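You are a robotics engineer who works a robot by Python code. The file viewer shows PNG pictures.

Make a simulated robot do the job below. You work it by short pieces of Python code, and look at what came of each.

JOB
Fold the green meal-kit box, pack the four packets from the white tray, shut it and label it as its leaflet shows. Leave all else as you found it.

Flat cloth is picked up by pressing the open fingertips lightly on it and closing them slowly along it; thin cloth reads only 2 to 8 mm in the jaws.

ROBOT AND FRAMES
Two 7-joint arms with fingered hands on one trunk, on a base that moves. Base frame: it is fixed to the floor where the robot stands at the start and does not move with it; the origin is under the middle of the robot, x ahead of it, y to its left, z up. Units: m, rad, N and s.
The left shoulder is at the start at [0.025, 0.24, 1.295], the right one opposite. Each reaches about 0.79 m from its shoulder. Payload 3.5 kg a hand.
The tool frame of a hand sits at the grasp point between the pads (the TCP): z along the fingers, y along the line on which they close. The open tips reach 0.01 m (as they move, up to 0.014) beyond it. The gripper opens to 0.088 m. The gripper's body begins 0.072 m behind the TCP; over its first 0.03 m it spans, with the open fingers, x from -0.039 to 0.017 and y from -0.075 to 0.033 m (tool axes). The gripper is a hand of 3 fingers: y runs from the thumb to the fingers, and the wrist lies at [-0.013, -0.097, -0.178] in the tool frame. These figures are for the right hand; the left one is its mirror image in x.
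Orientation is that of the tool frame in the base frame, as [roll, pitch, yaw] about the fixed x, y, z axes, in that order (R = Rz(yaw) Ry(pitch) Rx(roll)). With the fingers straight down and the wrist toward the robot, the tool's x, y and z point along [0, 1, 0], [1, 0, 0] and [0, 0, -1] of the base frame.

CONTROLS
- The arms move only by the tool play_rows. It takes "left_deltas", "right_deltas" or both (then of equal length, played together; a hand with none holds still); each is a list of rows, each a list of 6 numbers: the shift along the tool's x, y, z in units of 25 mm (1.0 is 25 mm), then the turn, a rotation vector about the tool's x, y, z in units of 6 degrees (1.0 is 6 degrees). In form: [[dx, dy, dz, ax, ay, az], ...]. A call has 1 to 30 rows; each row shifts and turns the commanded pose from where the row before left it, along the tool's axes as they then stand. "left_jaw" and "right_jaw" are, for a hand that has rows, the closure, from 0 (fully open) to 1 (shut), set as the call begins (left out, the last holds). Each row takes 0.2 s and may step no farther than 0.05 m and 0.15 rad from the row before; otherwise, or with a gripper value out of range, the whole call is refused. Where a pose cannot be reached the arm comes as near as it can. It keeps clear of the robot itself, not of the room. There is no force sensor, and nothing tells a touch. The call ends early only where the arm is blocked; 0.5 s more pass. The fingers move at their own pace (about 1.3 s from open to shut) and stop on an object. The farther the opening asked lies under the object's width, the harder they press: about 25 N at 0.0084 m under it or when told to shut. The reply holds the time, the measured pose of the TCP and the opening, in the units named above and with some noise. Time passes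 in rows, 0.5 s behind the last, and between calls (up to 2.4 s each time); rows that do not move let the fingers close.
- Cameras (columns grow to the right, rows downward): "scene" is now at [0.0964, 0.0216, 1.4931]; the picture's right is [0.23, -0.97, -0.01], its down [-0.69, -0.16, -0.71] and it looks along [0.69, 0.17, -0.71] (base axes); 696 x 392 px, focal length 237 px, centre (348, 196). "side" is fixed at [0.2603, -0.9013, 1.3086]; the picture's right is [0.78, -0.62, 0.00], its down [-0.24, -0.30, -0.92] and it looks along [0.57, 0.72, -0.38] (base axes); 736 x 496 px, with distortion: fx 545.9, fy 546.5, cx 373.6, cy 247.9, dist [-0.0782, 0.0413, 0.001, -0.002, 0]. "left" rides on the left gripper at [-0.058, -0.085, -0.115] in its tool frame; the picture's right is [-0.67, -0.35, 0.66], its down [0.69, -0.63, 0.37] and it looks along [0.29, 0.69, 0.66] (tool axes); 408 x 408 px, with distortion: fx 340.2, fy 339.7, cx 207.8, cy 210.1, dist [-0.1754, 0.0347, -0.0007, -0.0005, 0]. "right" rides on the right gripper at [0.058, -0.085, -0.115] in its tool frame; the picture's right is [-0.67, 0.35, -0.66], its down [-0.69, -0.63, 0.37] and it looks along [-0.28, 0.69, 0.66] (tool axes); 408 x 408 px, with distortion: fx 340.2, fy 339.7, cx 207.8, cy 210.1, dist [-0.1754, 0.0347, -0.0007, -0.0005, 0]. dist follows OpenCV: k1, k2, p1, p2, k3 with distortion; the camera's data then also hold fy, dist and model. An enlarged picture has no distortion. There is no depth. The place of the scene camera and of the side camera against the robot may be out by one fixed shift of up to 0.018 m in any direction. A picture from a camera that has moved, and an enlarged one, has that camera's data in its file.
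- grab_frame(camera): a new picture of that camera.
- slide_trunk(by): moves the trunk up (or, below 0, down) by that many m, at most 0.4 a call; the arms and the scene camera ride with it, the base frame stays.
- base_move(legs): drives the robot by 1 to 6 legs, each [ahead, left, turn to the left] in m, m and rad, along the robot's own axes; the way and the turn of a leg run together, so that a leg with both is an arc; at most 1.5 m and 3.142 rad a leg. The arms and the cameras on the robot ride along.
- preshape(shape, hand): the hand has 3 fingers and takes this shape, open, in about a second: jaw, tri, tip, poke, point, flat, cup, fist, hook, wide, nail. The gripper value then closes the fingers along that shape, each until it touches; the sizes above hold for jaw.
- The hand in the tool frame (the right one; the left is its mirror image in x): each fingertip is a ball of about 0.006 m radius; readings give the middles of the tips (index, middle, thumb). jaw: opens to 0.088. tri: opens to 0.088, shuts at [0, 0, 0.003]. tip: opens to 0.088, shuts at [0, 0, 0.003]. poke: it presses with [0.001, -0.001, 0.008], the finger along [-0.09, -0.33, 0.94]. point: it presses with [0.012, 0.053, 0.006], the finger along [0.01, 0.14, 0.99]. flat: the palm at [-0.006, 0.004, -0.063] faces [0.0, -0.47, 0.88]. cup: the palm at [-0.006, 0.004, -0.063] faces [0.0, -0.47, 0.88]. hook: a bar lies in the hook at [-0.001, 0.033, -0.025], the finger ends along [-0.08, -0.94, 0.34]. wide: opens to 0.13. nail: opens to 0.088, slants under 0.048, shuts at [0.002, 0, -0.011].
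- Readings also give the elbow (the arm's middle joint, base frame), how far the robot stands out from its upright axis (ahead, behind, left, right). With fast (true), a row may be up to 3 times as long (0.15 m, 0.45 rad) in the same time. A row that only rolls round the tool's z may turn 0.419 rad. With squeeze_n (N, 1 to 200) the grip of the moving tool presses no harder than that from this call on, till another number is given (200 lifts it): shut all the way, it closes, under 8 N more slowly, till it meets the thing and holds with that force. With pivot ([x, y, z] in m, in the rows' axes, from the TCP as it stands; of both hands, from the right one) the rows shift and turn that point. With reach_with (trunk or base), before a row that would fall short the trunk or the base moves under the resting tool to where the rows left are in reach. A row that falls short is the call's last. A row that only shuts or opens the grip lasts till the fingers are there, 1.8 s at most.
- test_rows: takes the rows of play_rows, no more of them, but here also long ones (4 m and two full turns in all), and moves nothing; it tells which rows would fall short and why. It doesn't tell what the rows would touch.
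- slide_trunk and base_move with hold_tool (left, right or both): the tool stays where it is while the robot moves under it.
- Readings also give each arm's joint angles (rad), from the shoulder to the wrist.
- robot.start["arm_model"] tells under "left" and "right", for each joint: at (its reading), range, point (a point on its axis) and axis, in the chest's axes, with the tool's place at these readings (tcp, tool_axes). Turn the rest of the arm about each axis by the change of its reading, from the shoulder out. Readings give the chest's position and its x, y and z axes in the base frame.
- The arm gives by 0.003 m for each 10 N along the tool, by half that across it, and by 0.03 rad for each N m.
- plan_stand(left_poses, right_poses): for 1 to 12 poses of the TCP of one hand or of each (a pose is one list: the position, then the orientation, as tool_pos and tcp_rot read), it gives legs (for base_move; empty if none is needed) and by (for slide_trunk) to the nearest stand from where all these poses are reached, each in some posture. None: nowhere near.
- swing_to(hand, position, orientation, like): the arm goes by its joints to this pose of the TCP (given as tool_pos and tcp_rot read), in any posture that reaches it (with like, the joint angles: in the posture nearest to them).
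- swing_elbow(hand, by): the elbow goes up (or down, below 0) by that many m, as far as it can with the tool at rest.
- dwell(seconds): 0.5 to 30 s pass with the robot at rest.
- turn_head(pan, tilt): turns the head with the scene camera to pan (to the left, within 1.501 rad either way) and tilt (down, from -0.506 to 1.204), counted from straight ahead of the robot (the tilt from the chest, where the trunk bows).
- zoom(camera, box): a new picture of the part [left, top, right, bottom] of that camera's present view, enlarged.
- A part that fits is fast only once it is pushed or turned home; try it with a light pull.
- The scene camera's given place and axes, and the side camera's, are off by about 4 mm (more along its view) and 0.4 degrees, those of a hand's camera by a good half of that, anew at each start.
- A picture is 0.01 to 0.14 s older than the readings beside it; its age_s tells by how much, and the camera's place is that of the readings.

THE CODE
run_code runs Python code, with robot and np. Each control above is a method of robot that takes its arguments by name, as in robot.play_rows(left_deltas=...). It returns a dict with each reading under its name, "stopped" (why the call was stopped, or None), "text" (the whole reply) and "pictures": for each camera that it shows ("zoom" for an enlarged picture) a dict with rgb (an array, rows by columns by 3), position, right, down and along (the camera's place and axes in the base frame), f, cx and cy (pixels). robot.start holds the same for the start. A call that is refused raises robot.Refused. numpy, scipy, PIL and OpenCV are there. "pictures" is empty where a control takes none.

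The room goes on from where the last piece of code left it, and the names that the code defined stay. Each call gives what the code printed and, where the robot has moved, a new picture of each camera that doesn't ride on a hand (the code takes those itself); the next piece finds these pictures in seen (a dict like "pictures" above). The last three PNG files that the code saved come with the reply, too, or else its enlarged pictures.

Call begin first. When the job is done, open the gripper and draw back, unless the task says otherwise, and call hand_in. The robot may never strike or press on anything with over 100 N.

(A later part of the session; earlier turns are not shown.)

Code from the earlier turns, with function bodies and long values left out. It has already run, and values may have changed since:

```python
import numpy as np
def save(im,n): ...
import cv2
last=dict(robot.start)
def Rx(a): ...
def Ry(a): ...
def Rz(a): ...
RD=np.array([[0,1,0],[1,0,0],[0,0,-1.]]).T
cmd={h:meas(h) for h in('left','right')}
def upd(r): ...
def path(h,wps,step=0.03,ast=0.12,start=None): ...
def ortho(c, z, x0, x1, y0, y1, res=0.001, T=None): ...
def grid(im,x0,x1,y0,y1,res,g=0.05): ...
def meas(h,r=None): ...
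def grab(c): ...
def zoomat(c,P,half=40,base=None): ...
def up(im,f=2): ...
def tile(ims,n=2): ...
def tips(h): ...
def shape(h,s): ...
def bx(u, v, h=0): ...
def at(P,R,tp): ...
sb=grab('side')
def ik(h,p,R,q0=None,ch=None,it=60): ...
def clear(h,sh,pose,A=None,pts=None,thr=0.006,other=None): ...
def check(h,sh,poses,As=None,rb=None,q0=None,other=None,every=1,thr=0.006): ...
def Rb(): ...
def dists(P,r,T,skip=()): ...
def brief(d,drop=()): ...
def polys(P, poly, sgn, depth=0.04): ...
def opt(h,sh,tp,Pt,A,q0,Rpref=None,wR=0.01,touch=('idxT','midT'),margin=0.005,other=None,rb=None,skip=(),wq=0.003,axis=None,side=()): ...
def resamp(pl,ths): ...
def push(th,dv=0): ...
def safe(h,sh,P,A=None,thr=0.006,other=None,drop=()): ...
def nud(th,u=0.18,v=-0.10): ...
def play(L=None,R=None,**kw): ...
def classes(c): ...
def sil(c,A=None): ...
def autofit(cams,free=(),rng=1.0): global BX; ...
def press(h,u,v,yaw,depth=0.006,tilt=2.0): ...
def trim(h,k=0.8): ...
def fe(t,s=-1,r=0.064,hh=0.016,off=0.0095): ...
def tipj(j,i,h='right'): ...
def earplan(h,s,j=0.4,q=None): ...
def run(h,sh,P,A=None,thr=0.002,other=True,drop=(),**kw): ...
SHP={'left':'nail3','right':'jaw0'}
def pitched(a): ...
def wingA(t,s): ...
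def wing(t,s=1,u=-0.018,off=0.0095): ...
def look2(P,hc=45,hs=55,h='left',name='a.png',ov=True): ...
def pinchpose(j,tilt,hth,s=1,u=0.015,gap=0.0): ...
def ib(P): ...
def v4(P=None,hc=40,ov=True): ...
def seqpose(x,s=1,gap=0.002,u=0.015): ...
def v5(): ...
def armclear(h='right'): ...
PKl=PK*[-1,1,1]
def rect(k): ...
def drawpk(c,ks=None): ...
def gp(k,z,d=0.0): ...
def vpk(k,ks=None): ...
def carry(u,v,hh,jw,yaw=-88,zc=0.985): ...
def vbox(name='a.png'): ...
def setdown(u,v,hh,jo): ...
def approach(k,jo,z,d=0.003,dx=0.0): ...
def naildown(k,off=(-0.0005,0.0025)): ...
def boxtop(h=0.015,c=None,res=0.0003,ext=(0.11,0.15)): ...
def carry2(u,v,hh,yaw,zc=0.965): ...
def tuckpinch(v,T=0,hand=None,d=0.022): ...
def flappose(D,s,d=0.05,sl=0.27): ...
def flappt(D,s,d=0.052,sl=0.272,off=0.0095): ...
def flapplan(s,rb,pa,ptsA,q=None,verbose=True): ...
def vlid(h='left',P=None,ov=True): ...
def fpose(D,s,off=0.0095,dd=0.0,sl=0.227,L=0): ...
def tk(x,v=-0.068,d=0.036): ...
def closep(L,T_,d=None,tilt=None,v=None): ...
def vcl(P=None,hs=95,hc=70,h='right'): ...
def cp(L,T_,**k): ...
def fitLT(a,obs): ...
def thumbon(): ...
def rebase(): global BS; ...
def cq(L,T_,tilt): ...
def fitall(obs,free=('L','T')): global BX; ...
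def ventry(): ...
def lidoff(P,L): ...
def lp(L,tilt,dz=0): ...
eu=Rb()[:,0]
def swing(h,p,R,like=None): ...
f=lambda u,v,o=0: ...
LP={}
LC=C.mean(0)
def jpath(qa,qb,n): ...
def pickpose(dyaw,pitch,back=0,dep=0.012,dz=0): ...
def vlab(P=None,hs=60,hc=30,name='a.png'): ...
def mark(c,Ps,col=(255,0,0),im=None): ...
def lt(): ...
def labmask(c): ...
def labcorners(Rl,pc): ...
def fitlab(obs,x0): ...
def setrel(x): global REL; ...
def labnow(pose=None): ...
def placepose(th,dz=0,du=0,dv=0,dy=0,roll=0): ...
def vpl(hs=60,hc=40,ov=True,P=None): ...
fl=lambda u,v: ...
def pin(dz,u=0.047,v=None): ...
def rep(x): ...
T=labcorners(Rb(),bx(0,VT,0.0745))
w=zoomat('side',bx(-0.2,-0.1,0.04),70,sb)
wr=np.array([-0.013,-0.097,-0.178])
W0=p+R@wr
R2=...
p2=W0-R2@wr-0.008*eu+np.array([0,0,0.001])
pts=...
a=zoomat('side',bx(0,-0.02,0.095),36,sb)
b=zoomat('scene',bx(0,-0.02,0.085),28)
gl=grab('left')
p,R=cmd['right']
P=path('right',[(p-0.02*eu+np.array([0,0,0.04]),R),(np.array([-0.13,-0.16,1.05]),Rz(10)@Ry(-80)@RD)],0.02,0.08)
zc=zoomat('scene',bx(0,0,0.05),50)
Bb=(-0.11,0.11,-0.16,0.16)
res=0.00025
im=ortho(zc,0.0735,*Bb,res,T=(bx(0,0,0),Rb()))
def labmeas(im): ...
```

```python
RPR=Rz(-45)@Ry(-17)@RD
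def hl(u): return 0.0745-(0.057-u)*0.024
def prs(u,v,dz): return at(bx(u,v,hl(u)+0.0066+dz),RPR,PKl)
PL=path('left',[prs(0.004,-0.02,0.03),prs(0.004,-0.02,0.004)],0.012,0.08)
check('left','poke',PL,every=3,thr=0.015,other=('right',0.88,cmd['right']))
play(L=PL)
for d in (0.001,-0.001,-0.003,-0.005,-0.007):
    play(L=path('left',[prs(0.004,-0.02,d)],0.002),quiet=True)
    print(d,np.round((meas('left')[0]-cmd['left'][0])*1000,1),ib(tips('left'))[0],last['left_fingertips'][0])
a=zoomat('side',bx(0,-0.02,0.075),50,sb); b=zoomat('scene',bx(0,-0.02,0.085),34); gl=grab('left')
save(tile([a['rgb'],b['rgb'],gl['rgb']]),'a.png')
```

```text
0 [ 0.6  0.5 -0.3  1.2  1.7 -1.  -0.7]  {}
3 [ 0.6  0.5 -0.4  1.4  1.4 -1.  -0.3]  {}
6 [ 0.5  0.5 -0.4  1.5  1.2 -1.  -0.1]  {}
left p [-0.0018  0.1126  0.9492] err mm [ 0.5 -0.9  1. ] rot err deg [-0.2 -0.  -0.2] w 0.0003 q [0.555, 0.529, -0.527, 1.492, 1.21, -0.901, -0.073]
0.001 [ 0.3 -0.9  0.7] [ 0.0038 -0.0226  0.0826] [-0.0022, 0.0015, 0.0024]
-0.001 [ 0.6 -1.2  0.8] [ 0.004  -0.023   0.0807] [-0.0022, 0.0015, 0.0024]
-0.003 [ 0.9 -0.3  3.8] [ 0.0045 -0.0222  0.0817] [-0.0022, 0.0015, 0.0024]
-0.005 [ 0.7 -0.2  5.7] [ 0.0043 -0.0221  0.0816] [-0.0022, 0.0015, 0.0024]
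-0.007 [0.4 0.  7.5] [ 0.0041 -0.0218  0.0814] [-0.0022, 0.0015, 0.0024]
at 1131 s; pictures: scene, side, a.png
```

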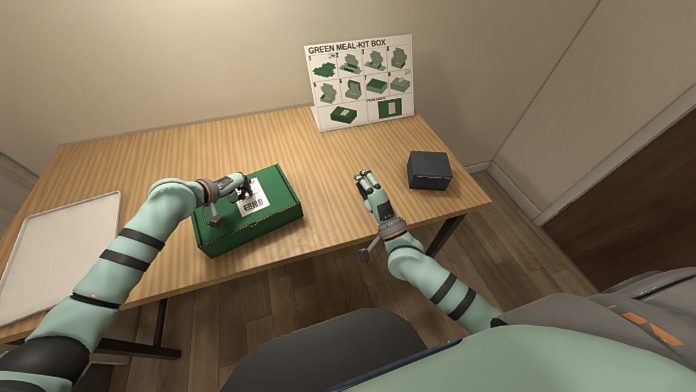

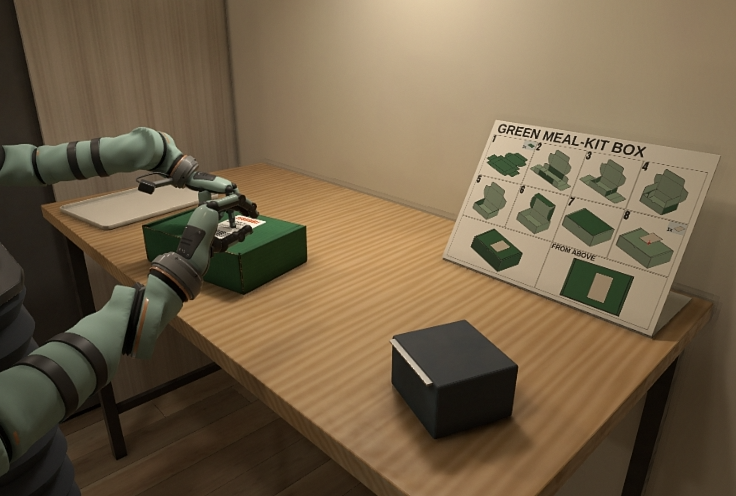

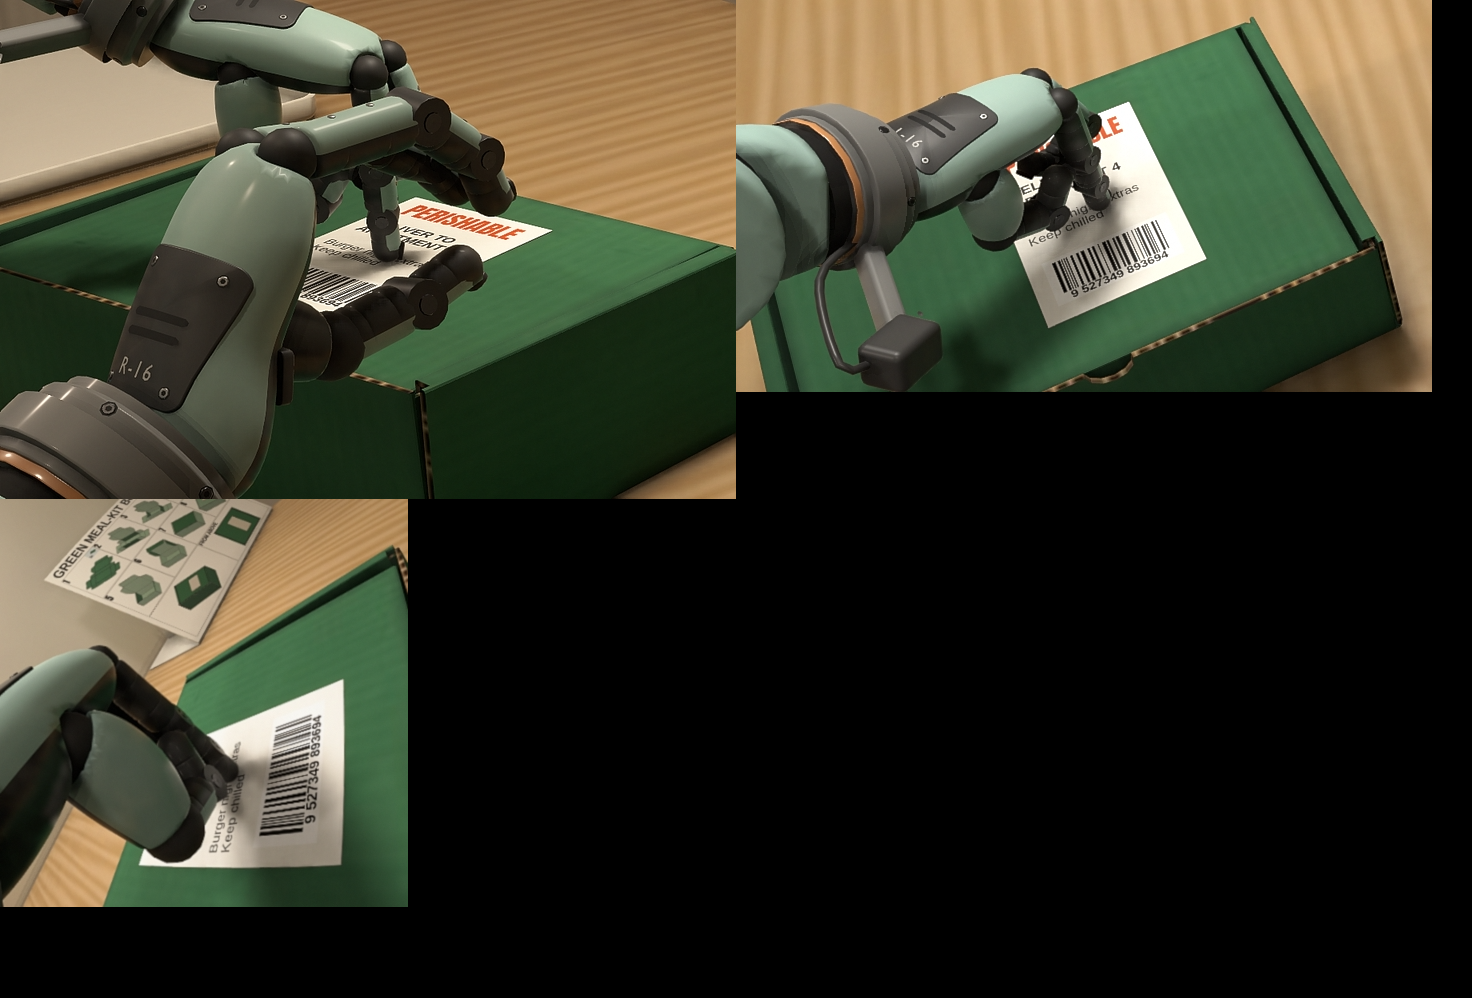

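```python
play(L=path('left',[prs(0.004,-0.02,0.01)],0.005),quiet=True)
pts_=[(0.050,0.006),(0.050,-0.019),(0.050,-0.044),(0.004,-0.044),(-0.042,-0.044),(-0.042,-0.019),(-0.042,0.006),(0.004,0.006)]
for u,v in pts_:
    PL=path('left',[prs(u,v,0.01)],0.015); PL+=path('left',[prs(u,v,0.002)],0.004,start=PL[-1]); PL+=path('left',[prs(u,v,-0.0035)],0.002,start=PL[-1]); PL+=[PL[-1]]
    assert safe('left','poke',PL,thr=0.006,other=('right',0.88,cmd['right']),drop=('idxT-L','idx2-L'))
    play(L=PL,quiet=True); print(u,v,np.round((meas('left')[0]-cmd['left'][0])*1000,1),ib(tips('left'))[0],last['left_fingertips'][0])
    play(L=path('left',[prs(u,v,0.01)],0.005),quiet=True)
p,R=cmd['left']
run('left','poke',path('left',[(p+np.array([0,0,0.06]),R),(np.array([-0.06,0.38,1.07]),R)],0.025),thr=0.003)
p,R=cmd['right']
run('right',0.88,path('right',[(np.array([-0.17,-0.3,1.06]),Rz(0)@Ry(-80)@RD)],0.025),thr=0.005)
zc=zoomat('scene',bx(0,0,0.05),50); zs=zoomat('side',bx(0,0.0,0.05),66,sb)
im=ortho(zc,0.074,*Bb,res,T=(bx(0,0,0),Rb())); labmeas(im)
save(tile([zc['rgb'],zs['rgb']]),'a.png')
```

```text
0.05 0.006 [ 1.8 -0.6  3.5] [0.0507 0.0052 0.0815] [-0.0017, -0.0005, 0.0023]
0.05 -0.019 [-0.  -2.3  3.7] [ 0.0483 -0.0209  0.0818] [-0.0018, -0.0007, 0.0021]
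0.05 -0.044 [ 0.4 -1.5  3.1] [ 0.0492 -0.0465  0.0811] [-0.0022, 0.0005, 0.0026]
0.004 -0.044 [-0.2 -0.6  3.4] [ 0.0031 -0.0459  0.0801] [-0.0022, 0.0009, 0.0029]
-0.042 -0.044 [1.1 1.  2.5] [-0.0416 -0.0434  0.0779] [-0.0018, -0.0003, 0.0027]
-0.042 -0.019 [ 0.3 -0.7  4.3] [-0.0417 -0.0217  0.0803] [-0.0019, 0.0019, 0.0028]
-0.042 0.006 [ 0.9 -0.9  2.5] [-0.0412  0.0029  0.0785] [-0.0019, 0.0019, 0.0028]
0.004 0.006 [ 0.1 -2.   3.2] [0.0038 0.0021 0.0803] [-0.0019, 0.0019, 0.0028]
left p [-0.0594  0.3789  1.0689] err mm [ 0.6 -1.1 -1.1] rot err deg [-0.3  0.  -0.1] w 0.0003 q [0.307, 1.117, -0.11, 1.578, 2.075, -1.176, -0.45]
right p [-0.1711 -0.3009  1.0614] err mm [-1.1 -0.9  1.4] rot err deg [ 0.1 -0.   0.7] w 0.0118 q [-0.4, 0.586, -0.244, 2.047, 0.716, 0.764, -0.735]
centre u,v 0.0045 -0.0199 size 0.1159 0.0757 89.37724304199219
at 1161 s; pictures: scene, side, a.png
```

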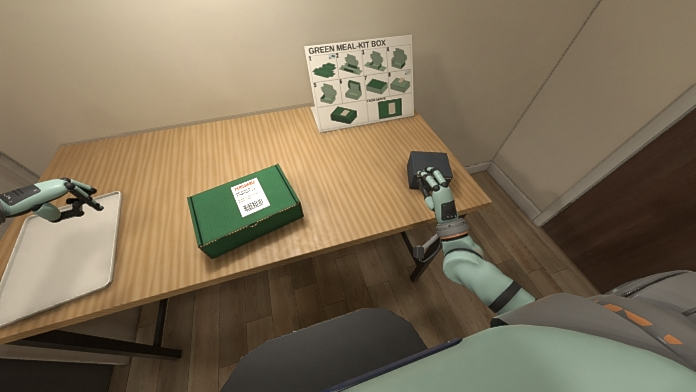

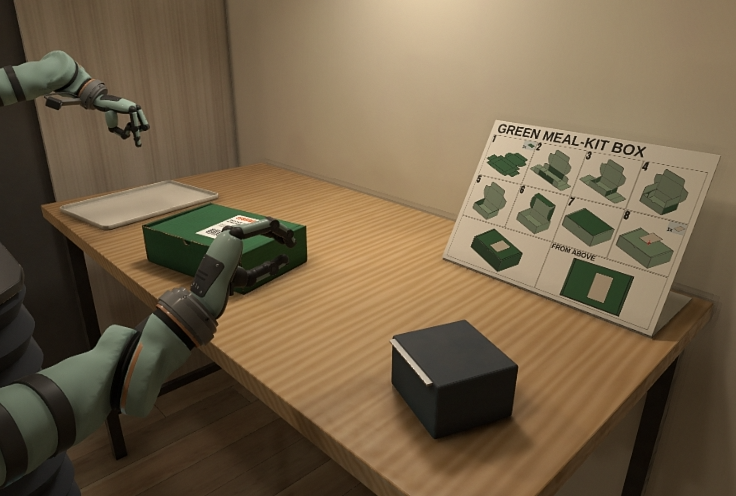

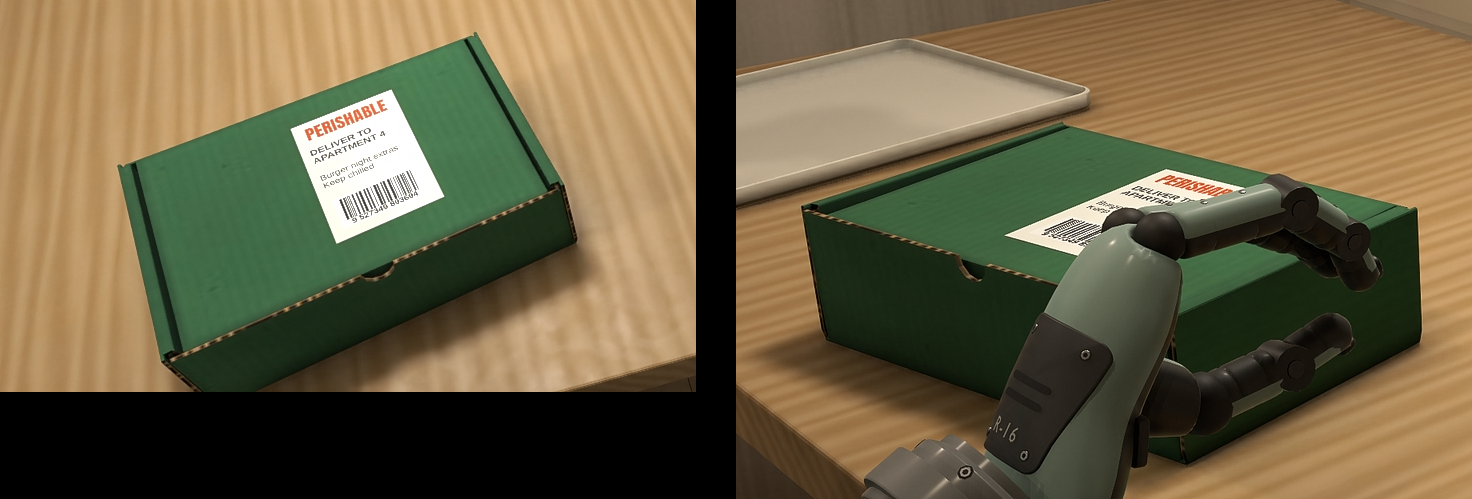

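```python
p,R=cmd['right']
run('right',0.0,path('right',[(np.array([-0.24,-0.42,1.03]),Rz(-5)@Ry(-80)@RD)],0.025),thr=0.005,rj=0.0,squeeze_n=200)
p,R=cmd['left']
run('left','poke',path('left',[(np.array([-0.16,0.42,1.10]),R)],0.025),thr=0.005)
shape('left','jaw'); play(L=[cmd['left']]*3,lj=0.0)
upd(robot.dwell(seconds=10))
print(last['left_width'],last['right_width'],last['left_shape'])
a=zoomat('side',bx(0,-0.02,0.095),36,sb); zs=zoomat('side',bx(0,0.0,0.05),66,sb); zc=zoomat('scene',bx(0,0,0.05),54); zd=zoomat('side',LC,60,sb)
im=ortho(zc,0.074,*Bb,res,T=(bx(0,0,0),Rb())); labmeas(im)
save(tile([a['rgb'],zs['rgb'],zc['rgb'],mark(zd,np.array([LP['bL'],LP['bR']]))]),'a.png')
```

```text
right p [-0.2411 -0.4222  1.0287] err mm [-1.1 -2.2 -1.3] rot err deg [-0.2 -0.1  0.5] w 0.083 q [-0.614, 0.759, -0.11, 1.876, 0.562, 1.103, -0.525]
left p [-0.1599  0.4192  1.0975] err mm [ 0.1 -0.8 -2.5] rot err deg [-0.2 -0.1 -0.1] w 0.0003 q [-0.166, 1.25, 0.276, 1.81, 2.269, -1.192, -0.508]
left p [-0.1595  0.4191  1.0975] err mm [ 0.5 -0.9 -2.5] rot err deg [-0.2 -0.1 -0.1] w 0.083 q [-0.166, 1.25, 0.276, 1.81, 2.267, -1.192, -0.508]
0.083 0.083 jaw
centre u,v 0.0046 -0.0197 size 0.116 0.0758 89.40006256103516
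at 1177 s; pictures: scene, side, a.png
```

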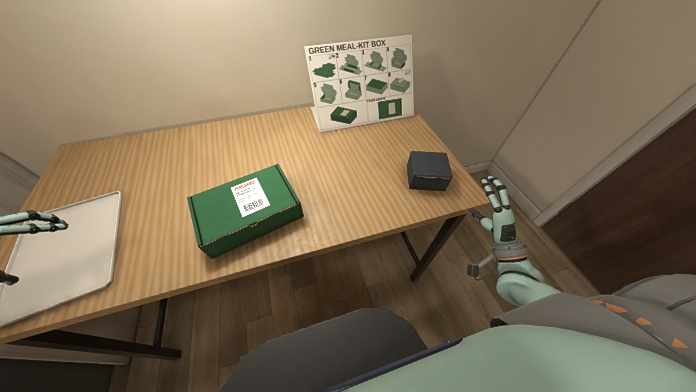

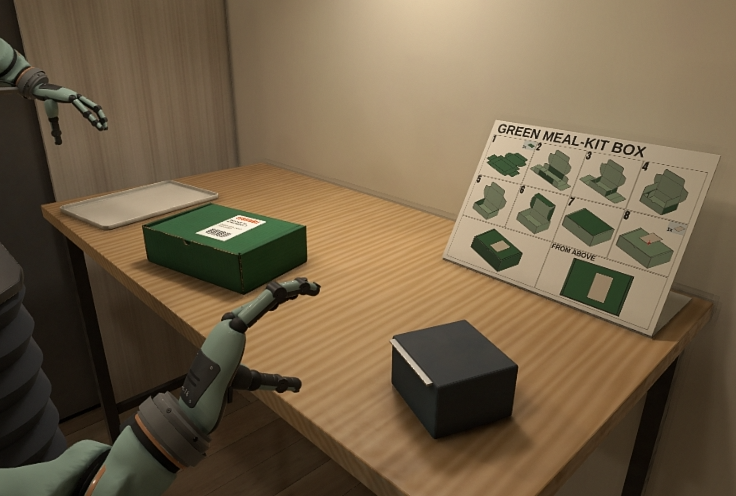

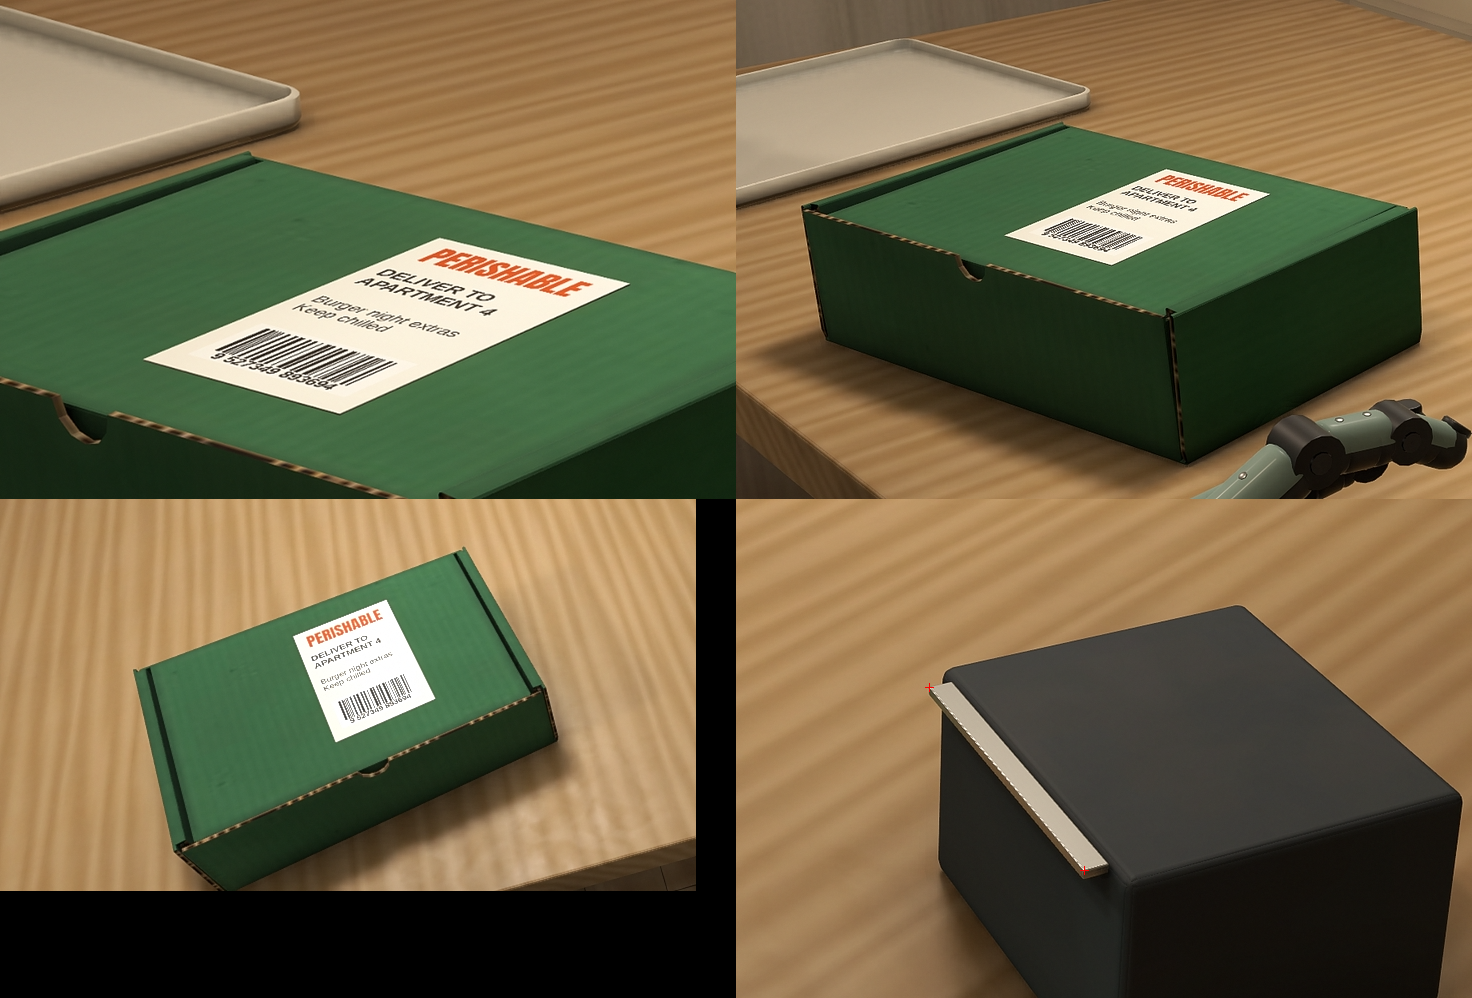

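```python
shape('left','poke'); SHP['left']='poke'; play(L=[cmd['left']]*2,lj=1.0,quiet=True); print(last['left_fingertips'],last['left_shape'])
PL=path('left',[prs(0.01,-0.02,0.07),prs(0.01,-0.02,0.008)],0.025,0.08)
run('left','poke',PL,thr=0.004)
play(L=path('left',[prs(0.01,-0.02,-0.002)],0.002),quiet=True); print(np.round((meas('left')[0]-cmd['left'][0])*1000,1),ib(tips('left'))[0],last['left_fingertips'][0])
s0=zoomat('side',bx(0,-0.02,0.06),50,sb)
play(L=path('left',[prs(-0.002,-0.02,-0.002)],0.002),quiet=True); print(np.round((meas('left')[0]-cmd['left'][0])*1000,1),ib(tips('left'))[0],last['left_fingertips'][0])
s1=zoomat('side',bx(0,-0.02,0.06),50,sb)
p,R=cmd['left']
play(L=path('left',[(p+np.array([0,0,0.012]),R)],0.004),quiet=True)
run('left','poke',path('left',[(p+np.array([0,0,0.07]),R),(np.array([-0.16,0.42,1.10]),R)],0.025),thr=0.003)
zc=zoomat('scene',bx(0,0,0.05),54); im2=ortho(zc,0.074,*Bb,res,T=(bx(0,0,0),Rb())); labmeas(im2)
save(tile([s0['rgb'],s1['rgb'],up(grid(im,*Bb,res),0.57),up(grid(im2,*Bb,res),0.57)]),'a.png')
```

```text
[[-0.0023, 0.0005, 0.0018], [0.0079, -0.0031, -0.0392], [-0.0048, -0.0031, -0.0343]] poke
left p [0.0052 0.113  0.9524] err mm [ 1.7 -1.8  0.1] rot err deg [-0.2 -0.1 -0.1] w 0.0 q [0.6, 0.565, -0.588, 1.461, 1.239, -0.848, -0.068]
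[ 1.1 -2.3  1.8] [ 0.009  -0.0231  0.08  ] [-0.0027, -0.0002, 0.0027]
[ 0.9 -2.2  1.4] [-0.0031 -0.022   0.08  ] [-0.0021, -0.0008, 0.0018]
left p [-0.1588  0.4175  1.1006] err mm [ 1.2 -2.5  0.6] rot err deg [-0.2 -0.1 -0.1] w 0.0 q [-0.171, 1.265, 0.271, 1.817, 2.272, -1.173, -0.51]
centre u,v 0.0047 -0.0199 size 0.116 0.0757 89.29268646240234
at 1193 s; pictures: scene, side, a.png
```

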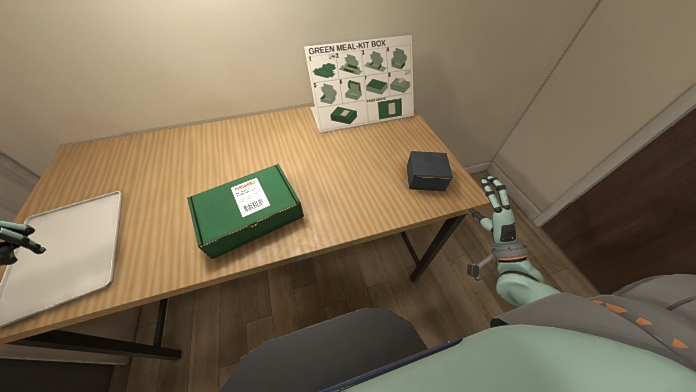

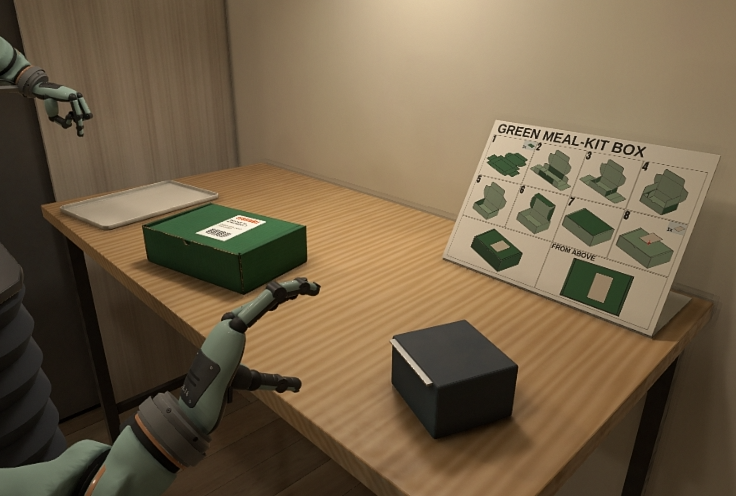

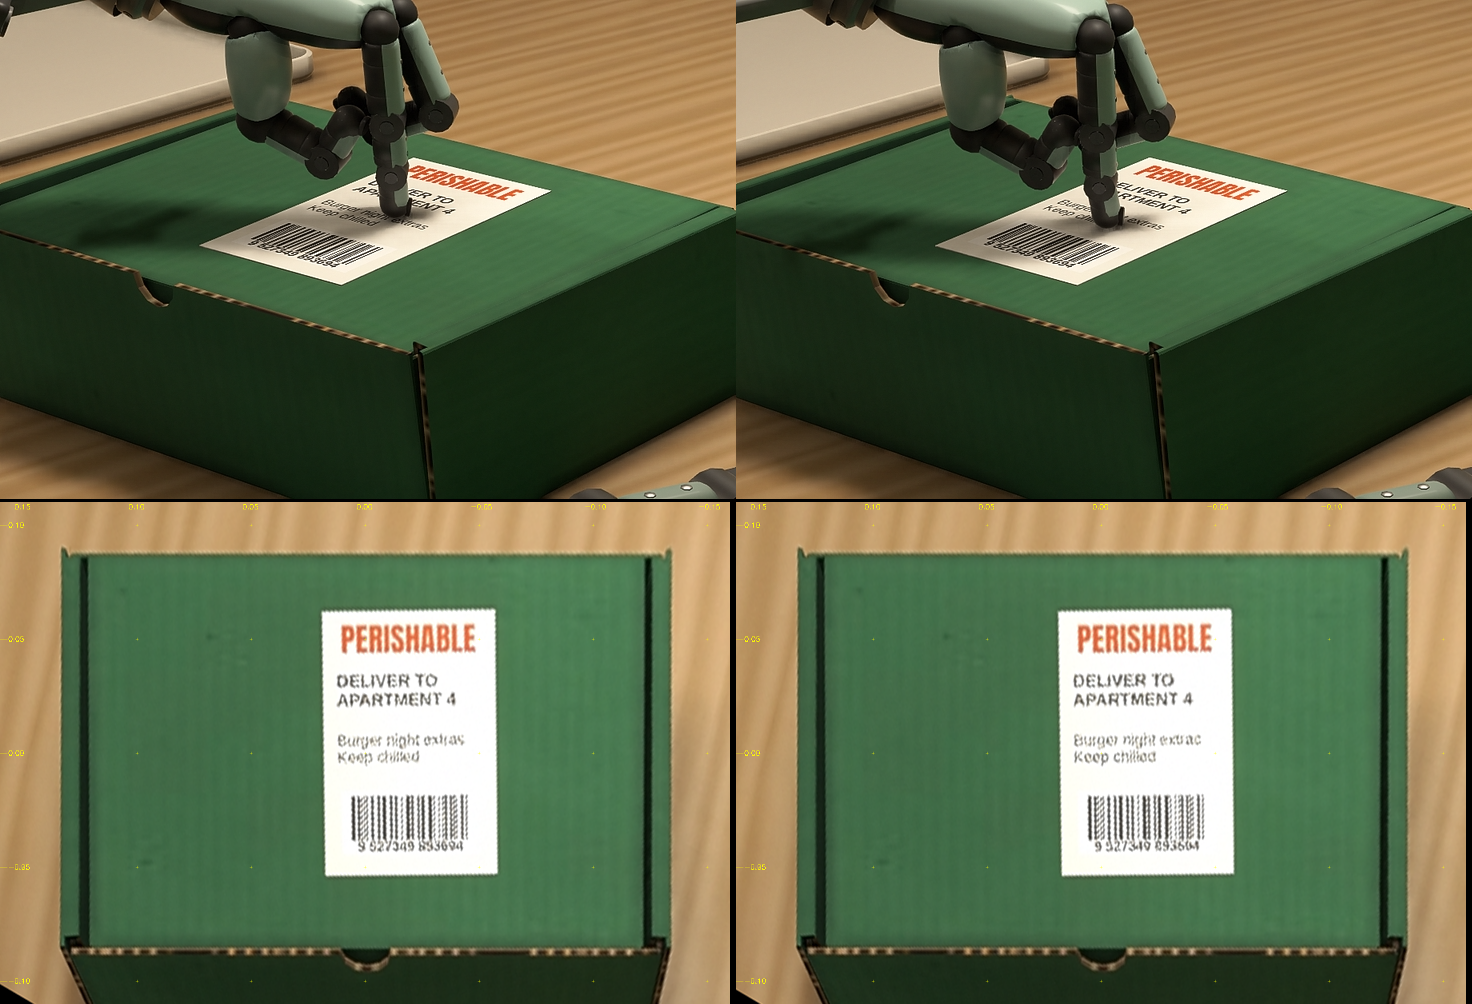

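```python
shape('left','jaw'); play(L=[cmd['left']]*3,lj=0.0,quiet=True); upd(robot.dwell(seconds=2))
print(last['left_width'],last['right_width'],meas('left')[0],meas('right')[0])
```

```text
0.0856 0.083 [-0.1587  0.4175  1.1007] [-0.2399 -0.4212  1.0305]
at 1197 s; pictures: scene, side
```

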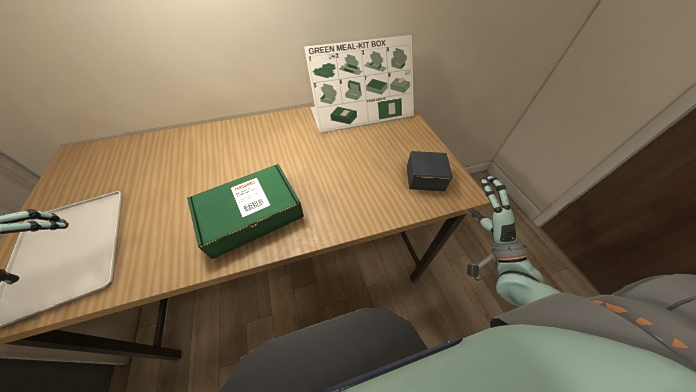

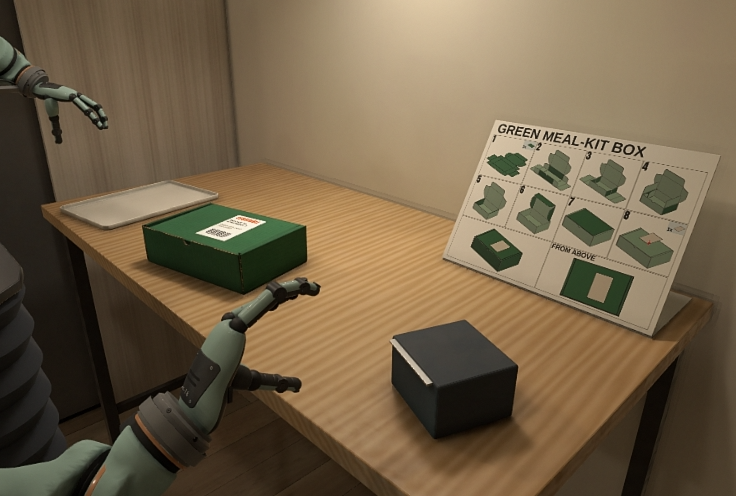

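Request:
hand_in()

```text
Handed in.
```

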